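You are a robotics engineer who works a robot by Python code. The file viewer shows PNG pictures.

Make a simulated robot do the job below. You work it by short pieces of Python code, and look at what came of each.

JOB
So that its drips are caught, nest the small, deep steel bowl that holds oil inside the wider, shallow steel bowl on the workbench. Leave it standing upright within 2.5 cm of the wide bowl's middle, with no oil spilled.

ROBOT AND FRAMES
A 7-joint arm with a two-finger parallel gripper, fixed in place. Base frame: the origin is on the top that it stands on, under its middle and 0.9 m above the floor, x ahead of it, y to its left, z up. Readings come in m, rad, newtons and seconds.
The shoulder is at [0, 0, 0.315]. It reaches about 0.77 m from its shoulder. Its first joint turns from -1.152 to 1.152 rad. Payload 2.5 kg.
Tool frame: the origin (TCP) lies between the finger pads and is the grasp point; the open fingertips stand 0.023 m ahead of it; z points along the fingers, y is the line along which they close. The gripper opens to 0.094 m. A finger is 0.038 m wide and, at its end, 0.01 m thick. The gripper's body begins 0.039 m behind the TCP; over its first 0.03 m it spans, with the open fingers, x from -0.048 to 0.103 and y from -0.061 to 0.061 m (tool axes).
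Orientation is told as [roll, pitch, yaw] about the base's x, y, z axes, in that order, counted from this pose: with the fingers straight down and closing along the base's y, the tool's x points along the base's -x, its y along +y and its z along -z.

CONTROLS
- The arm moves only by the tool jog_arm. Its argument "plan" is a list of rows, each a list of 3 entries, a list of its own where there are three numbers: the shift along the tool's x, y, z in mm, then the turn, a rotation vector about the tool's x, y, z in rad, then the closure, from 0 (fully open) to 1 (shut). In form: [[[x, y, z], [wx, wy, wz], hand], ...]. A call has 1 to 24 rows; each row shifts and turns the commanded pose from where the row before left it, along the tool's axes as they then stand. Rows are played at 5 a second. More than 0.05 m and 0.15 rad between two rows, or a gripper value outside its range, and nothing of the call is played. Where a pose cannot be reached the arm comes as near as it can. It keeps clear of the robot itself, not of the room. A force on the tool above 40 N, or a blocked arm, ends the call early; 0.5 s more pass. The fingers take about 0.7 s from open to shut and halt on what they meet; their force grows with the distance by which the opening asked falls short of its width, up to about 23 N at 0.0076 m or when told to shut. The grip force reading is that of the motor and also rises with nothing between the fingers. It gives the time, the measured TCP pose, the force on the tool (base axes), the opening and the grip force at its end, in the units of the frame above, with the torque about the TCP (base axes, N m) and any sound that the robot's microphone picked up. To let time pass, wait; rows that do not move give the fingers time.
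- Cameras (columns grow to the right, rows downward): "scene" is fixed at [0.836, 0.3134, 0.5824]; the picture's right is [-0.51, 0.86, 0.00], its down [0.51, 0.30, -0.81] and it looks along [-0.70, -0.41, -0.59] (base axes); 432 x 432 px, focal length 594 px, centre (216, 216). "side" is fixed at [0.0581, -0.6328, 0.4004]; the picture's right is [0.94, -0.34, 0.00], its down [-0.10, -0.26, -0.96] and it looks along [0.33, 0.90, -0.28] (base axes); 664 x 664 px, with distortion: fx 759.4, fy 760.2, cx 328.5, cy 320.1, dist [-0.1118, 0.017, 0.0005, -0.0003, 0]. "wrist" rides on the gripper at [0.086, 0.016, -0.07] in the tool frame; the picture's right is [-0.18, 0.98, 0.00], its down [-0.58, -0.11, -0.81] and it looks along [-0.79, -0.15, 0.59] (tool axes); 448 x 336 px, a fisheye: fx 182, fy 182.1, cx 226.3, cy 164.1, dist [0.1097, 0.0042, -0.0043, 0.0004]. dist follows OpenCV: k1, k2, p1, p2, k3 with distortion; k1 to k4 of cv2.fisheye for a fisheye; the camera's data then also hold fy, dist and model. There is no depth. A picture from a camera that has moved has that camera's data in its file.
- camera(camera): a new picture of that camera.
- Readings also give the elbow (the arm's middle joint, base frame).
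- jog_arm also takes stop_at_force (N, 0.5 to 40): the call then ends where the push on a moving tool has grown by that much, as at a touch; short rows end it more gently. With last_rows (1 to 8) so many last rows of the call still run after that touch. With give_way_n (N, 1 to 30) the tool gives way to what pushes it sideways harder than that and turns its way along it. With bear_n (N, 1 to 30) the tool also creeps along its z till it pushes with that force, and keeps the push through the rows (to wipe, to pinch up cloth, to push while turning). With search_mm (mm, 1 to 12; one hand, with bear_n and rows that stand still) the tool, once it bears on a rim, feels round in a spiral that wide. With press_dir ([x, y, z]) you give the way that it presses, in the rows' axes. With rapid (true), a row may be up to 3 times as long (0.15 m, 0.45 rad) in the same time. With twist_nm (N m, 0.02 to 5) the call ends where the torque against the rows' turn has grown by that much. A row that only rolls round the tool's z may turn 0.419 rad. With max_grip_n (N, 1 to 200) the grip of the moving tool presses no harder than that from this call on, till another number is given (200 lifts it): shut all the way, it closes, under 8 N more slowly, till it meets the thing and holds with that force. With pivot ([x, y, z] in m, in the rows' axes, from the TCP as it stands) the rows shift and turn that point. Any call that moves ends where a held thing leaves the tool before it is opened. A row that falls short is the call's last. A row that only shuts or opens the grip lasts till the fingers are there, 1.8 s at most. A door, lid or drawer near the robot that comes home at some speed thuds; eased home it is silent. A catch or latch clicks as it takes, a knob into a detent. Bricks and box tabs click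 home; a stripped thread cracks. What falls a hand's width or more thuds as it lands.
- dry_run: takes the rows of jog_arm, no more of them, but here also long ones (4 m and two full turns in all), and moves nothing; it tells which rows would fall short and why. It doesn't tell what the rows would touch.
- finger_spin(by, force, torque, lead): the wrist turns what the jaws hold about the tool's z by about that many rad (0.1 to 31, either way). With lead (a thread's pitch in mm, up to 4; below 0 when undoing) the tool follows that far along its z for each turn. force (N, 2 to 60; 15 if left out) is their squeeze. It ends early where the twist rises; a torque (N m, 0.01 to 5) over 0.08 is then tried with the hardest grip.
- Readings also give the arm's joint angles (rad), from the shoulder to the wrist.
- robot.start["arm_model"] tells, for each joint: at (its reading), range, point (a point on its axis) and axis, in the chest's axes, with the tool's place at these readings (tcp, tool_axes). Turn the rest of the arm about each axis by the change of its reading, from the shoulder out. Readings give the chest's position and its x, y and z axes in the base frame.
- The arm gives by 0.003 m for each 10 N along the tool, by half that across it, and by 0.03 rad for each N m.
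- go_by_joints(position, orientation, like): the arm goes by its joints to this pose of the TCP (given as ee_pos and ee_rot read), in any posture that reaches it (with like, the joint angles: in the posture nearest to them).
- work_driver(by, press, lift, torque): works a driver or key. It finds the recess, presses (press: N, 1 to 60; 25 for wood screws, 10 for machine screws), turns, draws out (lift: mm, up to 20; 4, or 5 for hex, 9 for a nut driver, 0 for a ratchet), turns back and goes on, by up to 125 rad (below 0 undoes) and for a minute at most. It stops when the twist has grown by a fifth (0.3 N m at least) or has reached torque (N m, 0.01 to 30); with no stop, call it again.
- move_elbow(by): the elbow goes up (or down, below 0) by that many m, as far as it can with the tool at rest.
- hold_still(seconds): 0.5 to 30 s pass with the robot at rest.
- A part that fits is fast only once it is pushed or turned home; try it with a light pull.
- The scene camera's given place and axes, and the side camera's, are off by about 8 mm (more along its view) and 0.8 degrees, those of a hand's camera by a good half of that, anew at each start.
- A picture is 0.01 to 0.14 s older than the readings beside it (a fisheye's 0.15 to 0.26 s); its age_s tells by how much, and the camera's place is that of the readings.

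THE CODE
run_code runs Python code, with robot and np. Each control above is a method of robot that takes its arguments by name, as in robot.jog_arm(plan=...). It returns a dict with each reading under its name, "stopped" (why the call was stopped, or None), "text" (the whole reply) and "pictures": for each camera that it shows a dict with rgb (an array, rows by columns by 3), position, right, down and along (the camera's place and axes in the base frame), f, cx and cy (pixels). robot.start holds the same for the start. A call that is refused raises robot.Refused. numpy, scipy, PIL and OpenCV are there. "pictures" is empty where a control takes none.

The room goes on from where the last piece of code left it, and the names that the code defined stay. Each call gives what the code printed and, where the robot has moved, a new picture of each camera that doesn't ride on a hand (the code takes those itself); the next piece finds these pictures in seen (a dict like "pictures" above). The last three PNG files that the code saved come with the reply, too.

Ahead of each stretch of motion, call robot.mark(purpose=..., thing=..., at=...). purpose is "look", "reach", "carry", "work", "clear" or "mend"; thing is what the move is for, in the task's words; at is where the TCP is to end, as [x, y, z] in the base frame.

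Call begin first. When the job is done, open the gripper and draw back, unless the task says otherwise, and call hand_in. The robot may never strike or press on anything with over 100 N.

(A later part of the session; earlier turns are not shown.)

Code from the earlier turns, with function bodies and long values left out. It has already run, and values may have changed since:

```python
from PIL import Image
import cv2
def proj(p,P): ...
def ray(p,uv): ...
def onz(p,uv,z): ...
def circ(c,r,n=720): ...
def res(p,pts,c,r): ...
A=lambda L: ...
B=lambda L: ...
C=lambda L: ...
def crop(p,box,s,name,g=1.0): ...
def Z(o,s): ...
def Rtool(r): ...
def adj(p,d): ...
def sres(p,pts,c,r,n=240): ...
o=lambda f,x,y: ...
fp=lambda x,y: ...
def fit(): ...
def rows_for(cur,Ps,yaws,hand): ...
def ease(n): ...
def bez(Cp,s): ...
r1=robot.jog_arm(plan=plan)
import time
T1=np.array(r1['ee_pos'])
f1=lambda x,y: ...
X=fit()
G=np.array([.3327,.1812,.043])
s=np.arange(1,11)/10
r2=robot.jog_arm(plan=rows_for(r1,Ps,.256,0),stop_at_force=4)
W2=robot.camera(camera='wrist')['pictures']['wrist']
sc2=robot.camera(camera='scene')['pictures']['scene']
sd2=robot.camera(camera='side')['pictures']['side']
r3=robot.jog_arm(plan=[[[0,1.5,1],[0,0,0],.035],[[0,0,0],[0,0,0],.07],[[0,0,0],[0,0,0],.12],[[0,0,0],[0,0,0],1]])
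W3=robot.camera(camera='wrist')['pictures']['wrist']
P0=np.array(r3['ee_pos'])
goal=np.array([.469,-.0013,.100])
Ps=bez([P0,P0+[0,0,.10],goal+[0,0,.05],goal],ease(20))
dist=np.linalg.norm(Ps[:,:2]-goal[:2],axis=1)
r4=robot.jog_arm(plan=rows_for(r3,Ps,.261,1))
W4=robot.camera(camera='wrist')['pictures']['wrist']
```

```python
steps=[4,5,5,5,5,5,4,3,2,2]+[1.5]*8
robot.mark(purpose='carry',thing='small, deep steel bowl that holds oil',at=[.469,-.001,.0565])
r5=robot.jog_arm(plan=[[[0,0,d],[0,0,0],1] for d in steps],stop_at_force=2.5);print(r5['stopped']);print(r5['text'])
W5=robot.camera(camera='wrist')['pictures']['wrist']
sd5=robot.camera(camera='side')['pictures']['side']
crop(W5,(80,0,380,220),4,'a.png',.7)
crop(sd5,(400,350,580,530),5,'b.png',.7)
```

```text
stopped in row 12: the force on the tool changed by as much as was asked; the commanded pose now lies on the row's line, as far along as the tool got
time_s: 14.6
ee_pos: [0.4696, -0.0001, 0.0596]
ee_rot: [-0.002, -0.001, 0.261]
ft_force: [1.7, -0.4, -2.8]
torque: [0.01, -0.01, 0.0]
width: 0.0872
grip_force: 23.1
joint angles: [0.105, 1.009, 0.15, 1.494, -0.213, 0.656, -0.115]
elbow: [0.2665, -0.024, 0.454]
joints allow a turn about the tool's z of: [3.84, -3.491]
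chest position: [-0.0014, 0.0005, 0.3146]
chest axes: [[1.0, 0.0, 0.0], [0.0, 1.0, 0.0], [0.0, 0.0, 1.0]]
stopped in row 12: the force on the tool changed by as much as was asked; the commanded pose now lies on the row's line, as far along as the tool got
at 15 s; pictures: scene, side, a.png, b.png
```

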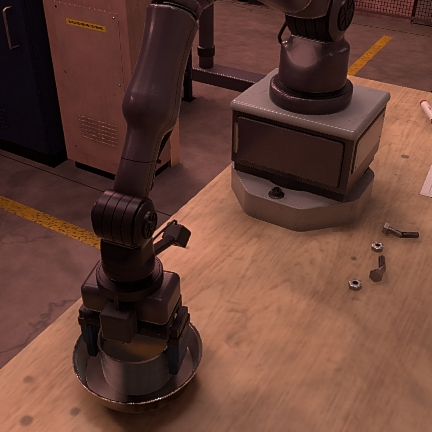

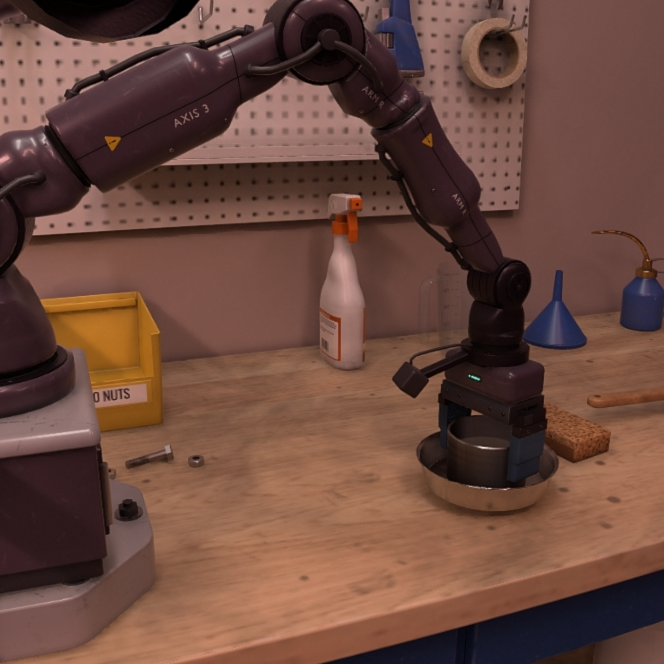

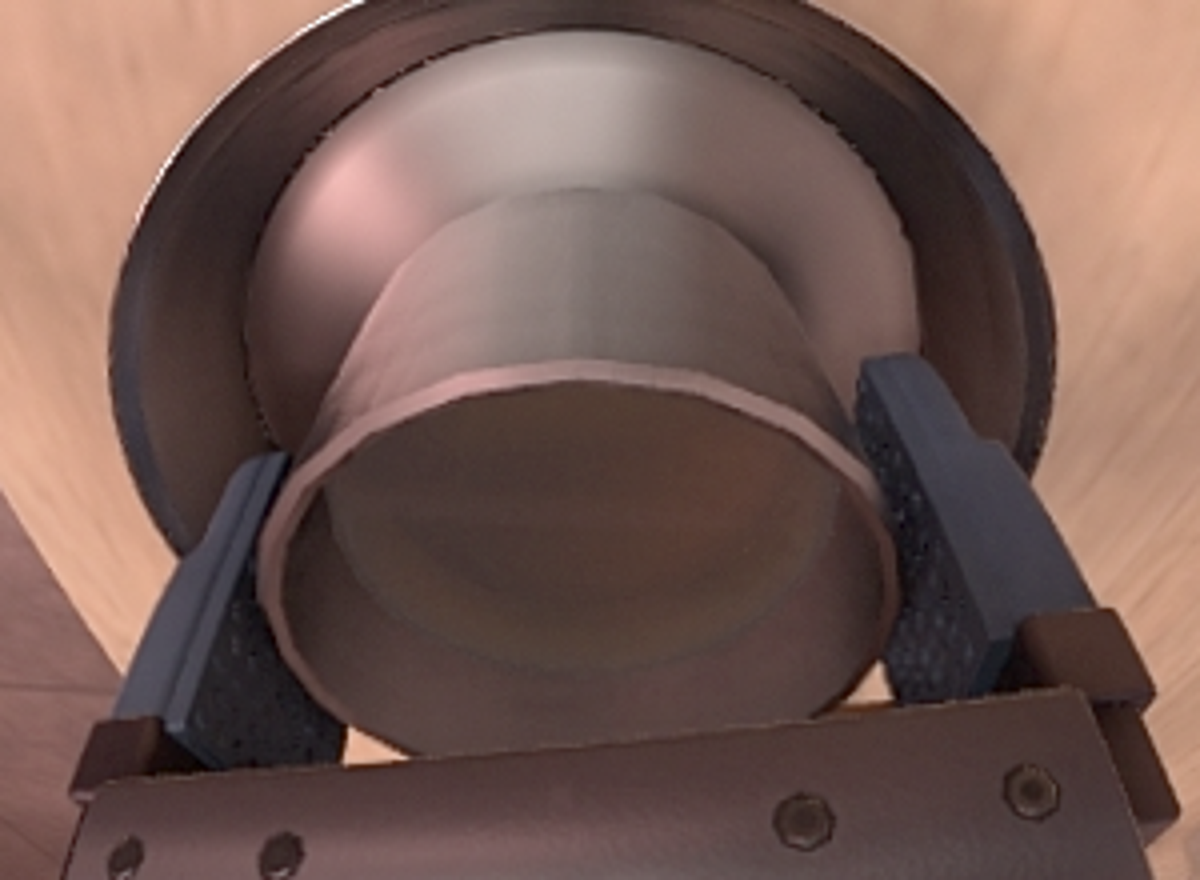

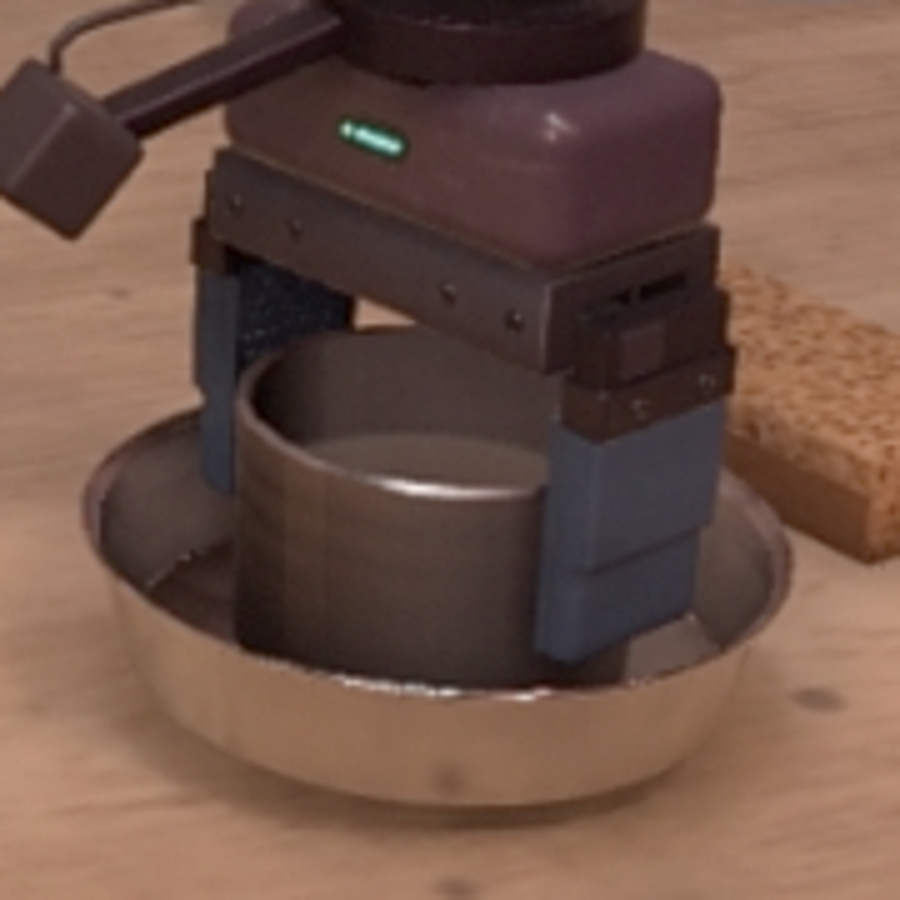

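```python
robot.mark(purpose='carry',thing='small, deep steel bowl that holds oil',at=[.4696,-.0001,.0572])
r6=robot.jog_arm(plan=[[[0,0,1.2],[0,0,0],1],[[0,0,1.0],[0,0,0],1]]);print(r6['text'])
```

```text
time_s: 15.2
ee_pos: [0.4693, -0.0003, 0.0595]
ee_rot: [-0.002, -0.001, 0.261]
ft_force: [0.5, -1.2, 3.7]
torque: [0.03, 0.06, 0.03]
width: 0.0872
grip_force: 22.4
joint angles: [0.105, 1.007, 0.15, 1.496, -0.215, 0.653, -0.115]
elbow: [0.2665, -0.024, 0.454]
joints allow a turn about the tool's z of: [3.84, -3.491]
chest position: [-0.0014, 0.0005, 0.3146]
chest axes: [[1.0, 0.0, 0.0], [0.0, 1.0, 0.0], [0.0, 0.0, 1.0]]
at 15 s; pictures: scene, side
```

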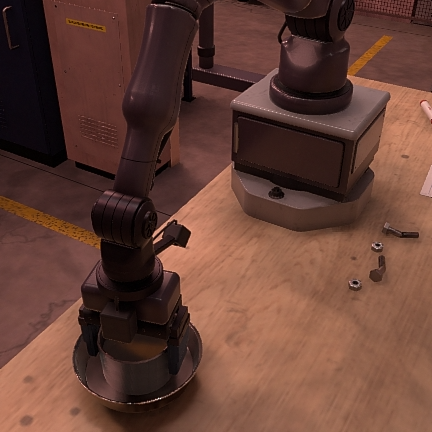

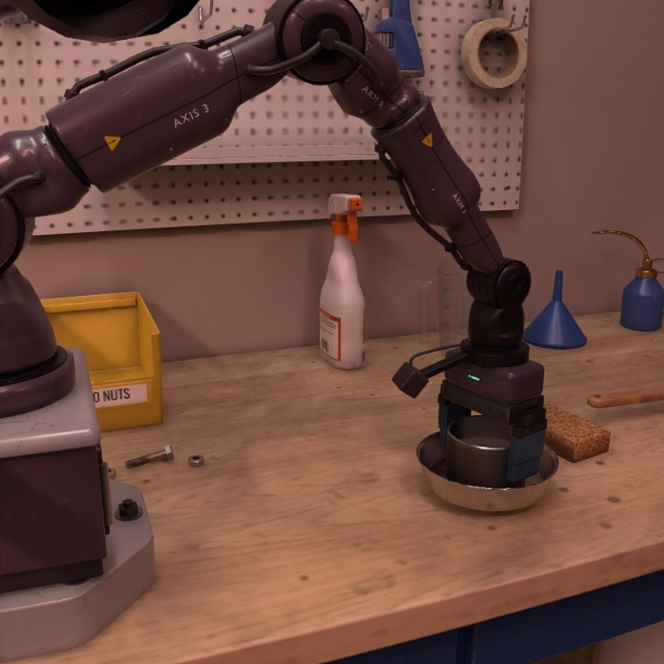

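```python
robot.mark(purpose='clear',thing='small, deep steel bowl that holds oil',at=[.469,0,.18])
r7=robot.jog_arm(plan=[[[0,0,0],[0,0,0],0]]);print(r7['width'],r7['ee_pos'],r7['ft_force'])
if r7['width']>.092:
    r8=robot.jog_arm(plan=[[[0,0,-d],[0,0,0],0] for d in [3,6,8,10,12,18,24,22,13,6]]);print(r8['text'])
time.sleep(.3)
W8=robot.camera(camera='wrist')['pictures']['wrist']
sd8=robot.camera(camera='side')['pictures']['side'];sc8=robot.camera(camera='scene')['pictures']['scene']
def overlay(p,i,box,s,name):
    im=np.array(Image.fromarray((255*(p['rgb']/255.)**.7).astype(np.uint8)).crop(box).resize(((box[2]-box[0])*s,(box[3]-box[1])*s),Image.BICUBIC))
    q=adj(p,X[6*i:6*i+6])
    for z,r,c in [(X[25],X[26],(0,255,0)),(X[20]+.013,X[21],(0,255,255))]:
        for u in (proj(q,circ([X[23],X[24],z],r,48))-box[:2]+.5)*s: cv2.circle(im,(int(u[0]),int(u[1])),2,c,-1)
    Image.fromarray(im).save(name)
overlay(sc8,0,(55,280,220,430),6,'a.png');overlay(sd8,1,(400,380,580,530),6,'b.png');overlay(W8,2,(130,0,330,140),5,'c.png')
```

```text
0.0939 [0.4691, -0.0003, 0.0596] [-0.4, 0.2, 0.0]
time_s: 18.7
ee_pos: [0.4686, 0.0001, 0.1777]
ee_rot: [-0.001, -0.001, 0.261]
ft_force: [0.6, -0.2, -0.2]
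torque: [0.01, -0.02, 0.01]
width: 0.0939
grip_force: 0.0
joint angles: [0.131, 0.74, 0.19, 1.534, -0.168, 0.885, -0.143]
elbow: [0.2207, -0.0238, 0.5183]
joints allow a turn about the tool's z of: [3.84, -3.316]
chest position: [-0.0014, 0.0005, 0.3146]
chest axes: [[1.0, 0.0, 0.0], [0.0, 1.0, 0.0], [0.0, 0.0, 1.0]]
at 19 s; pictures: scene, side, a.png, b.png, c.png
```

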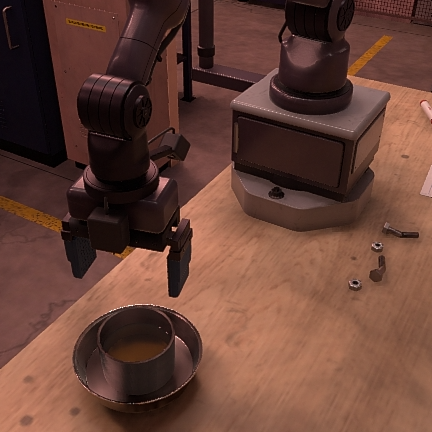

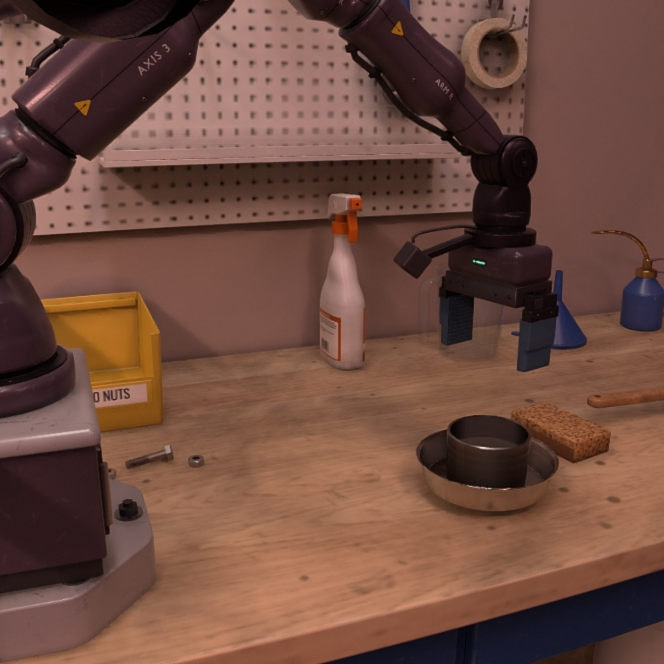

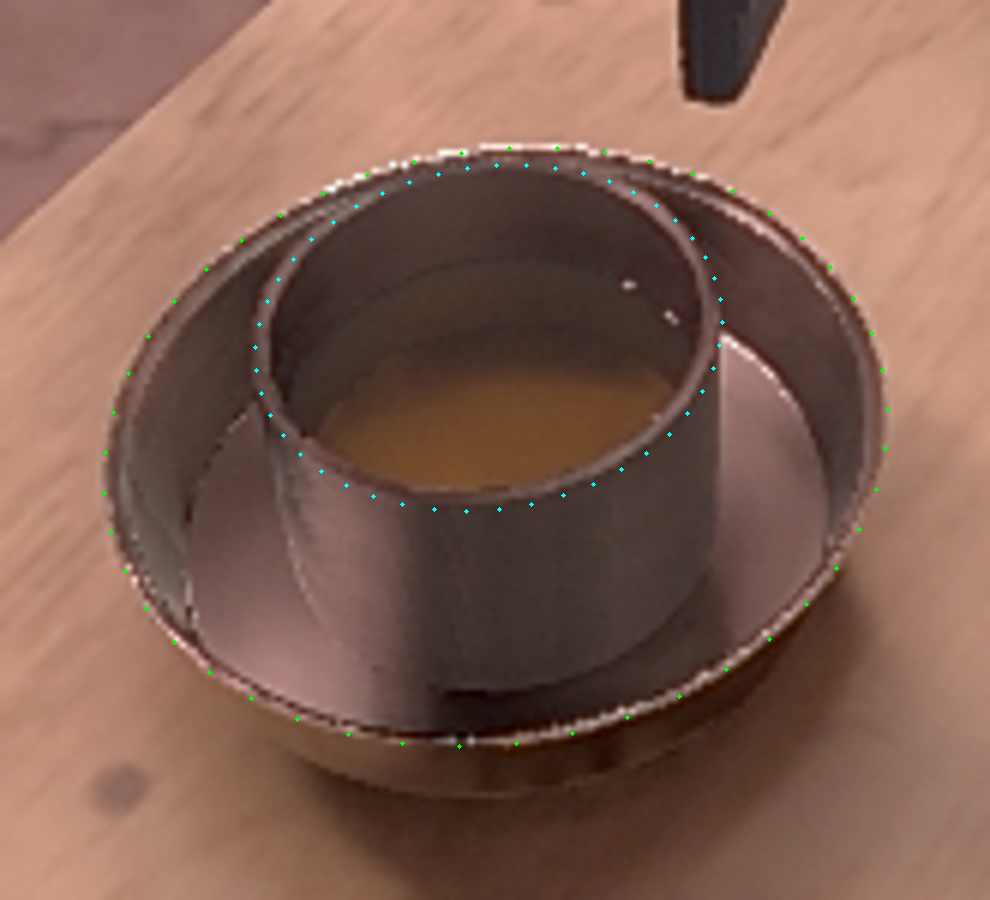

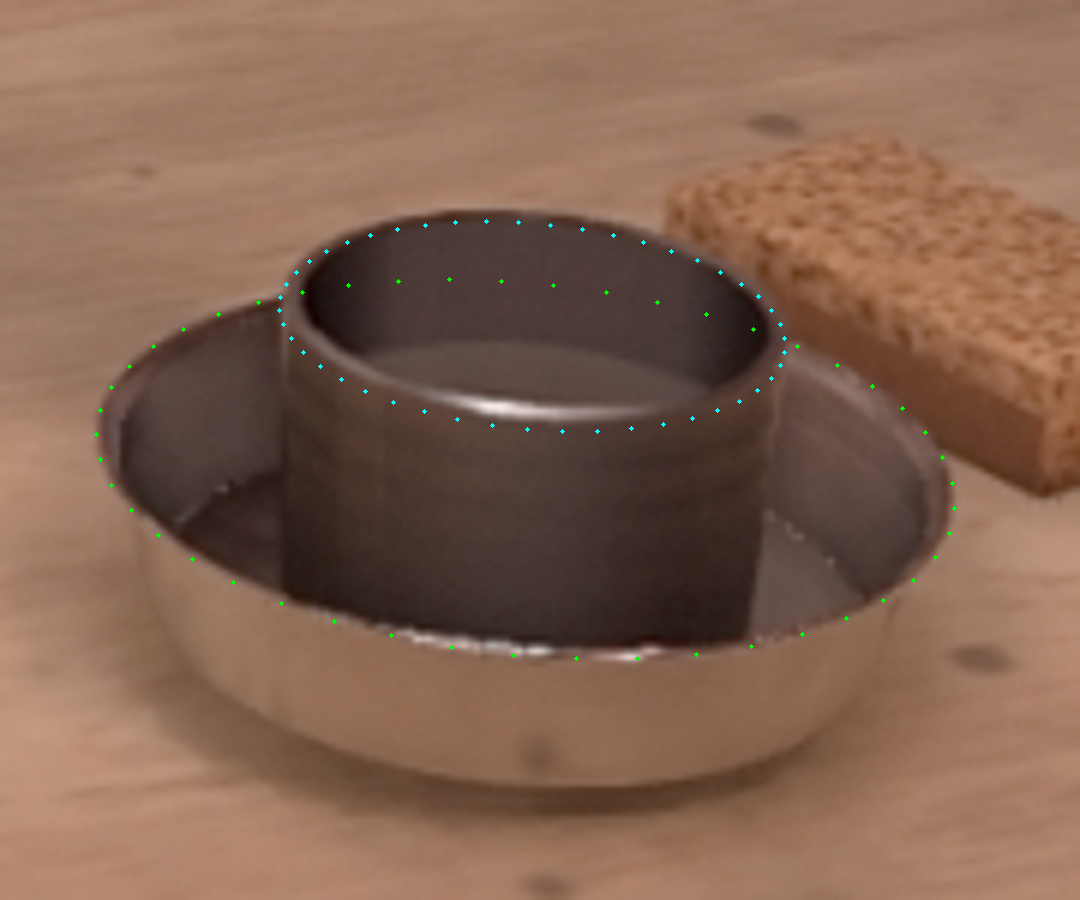

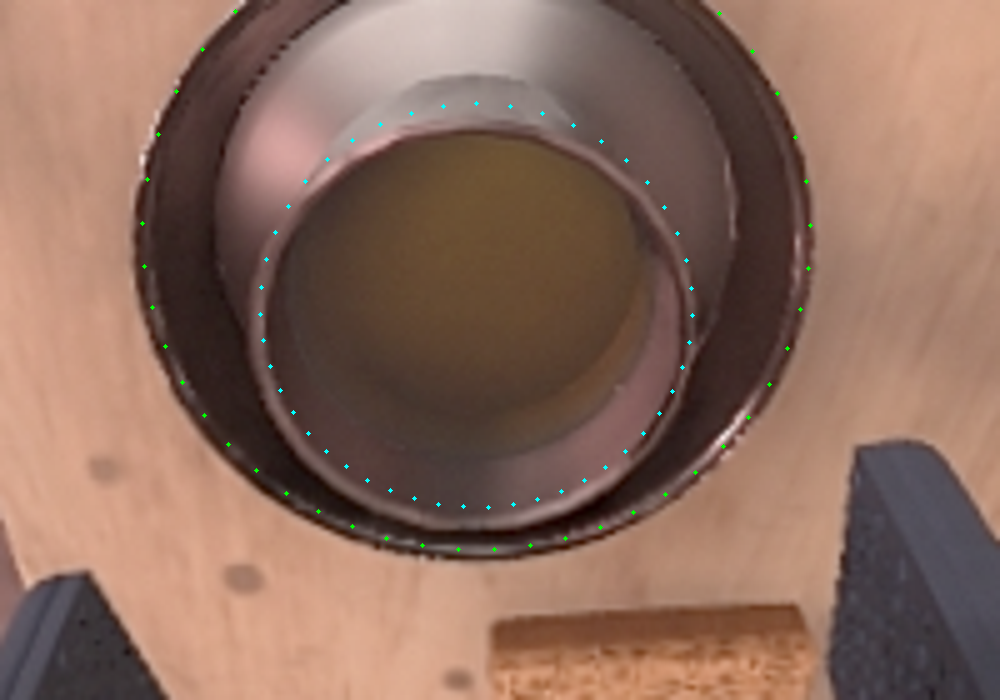

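Request:
hand_in()

```text
Handed in.
```

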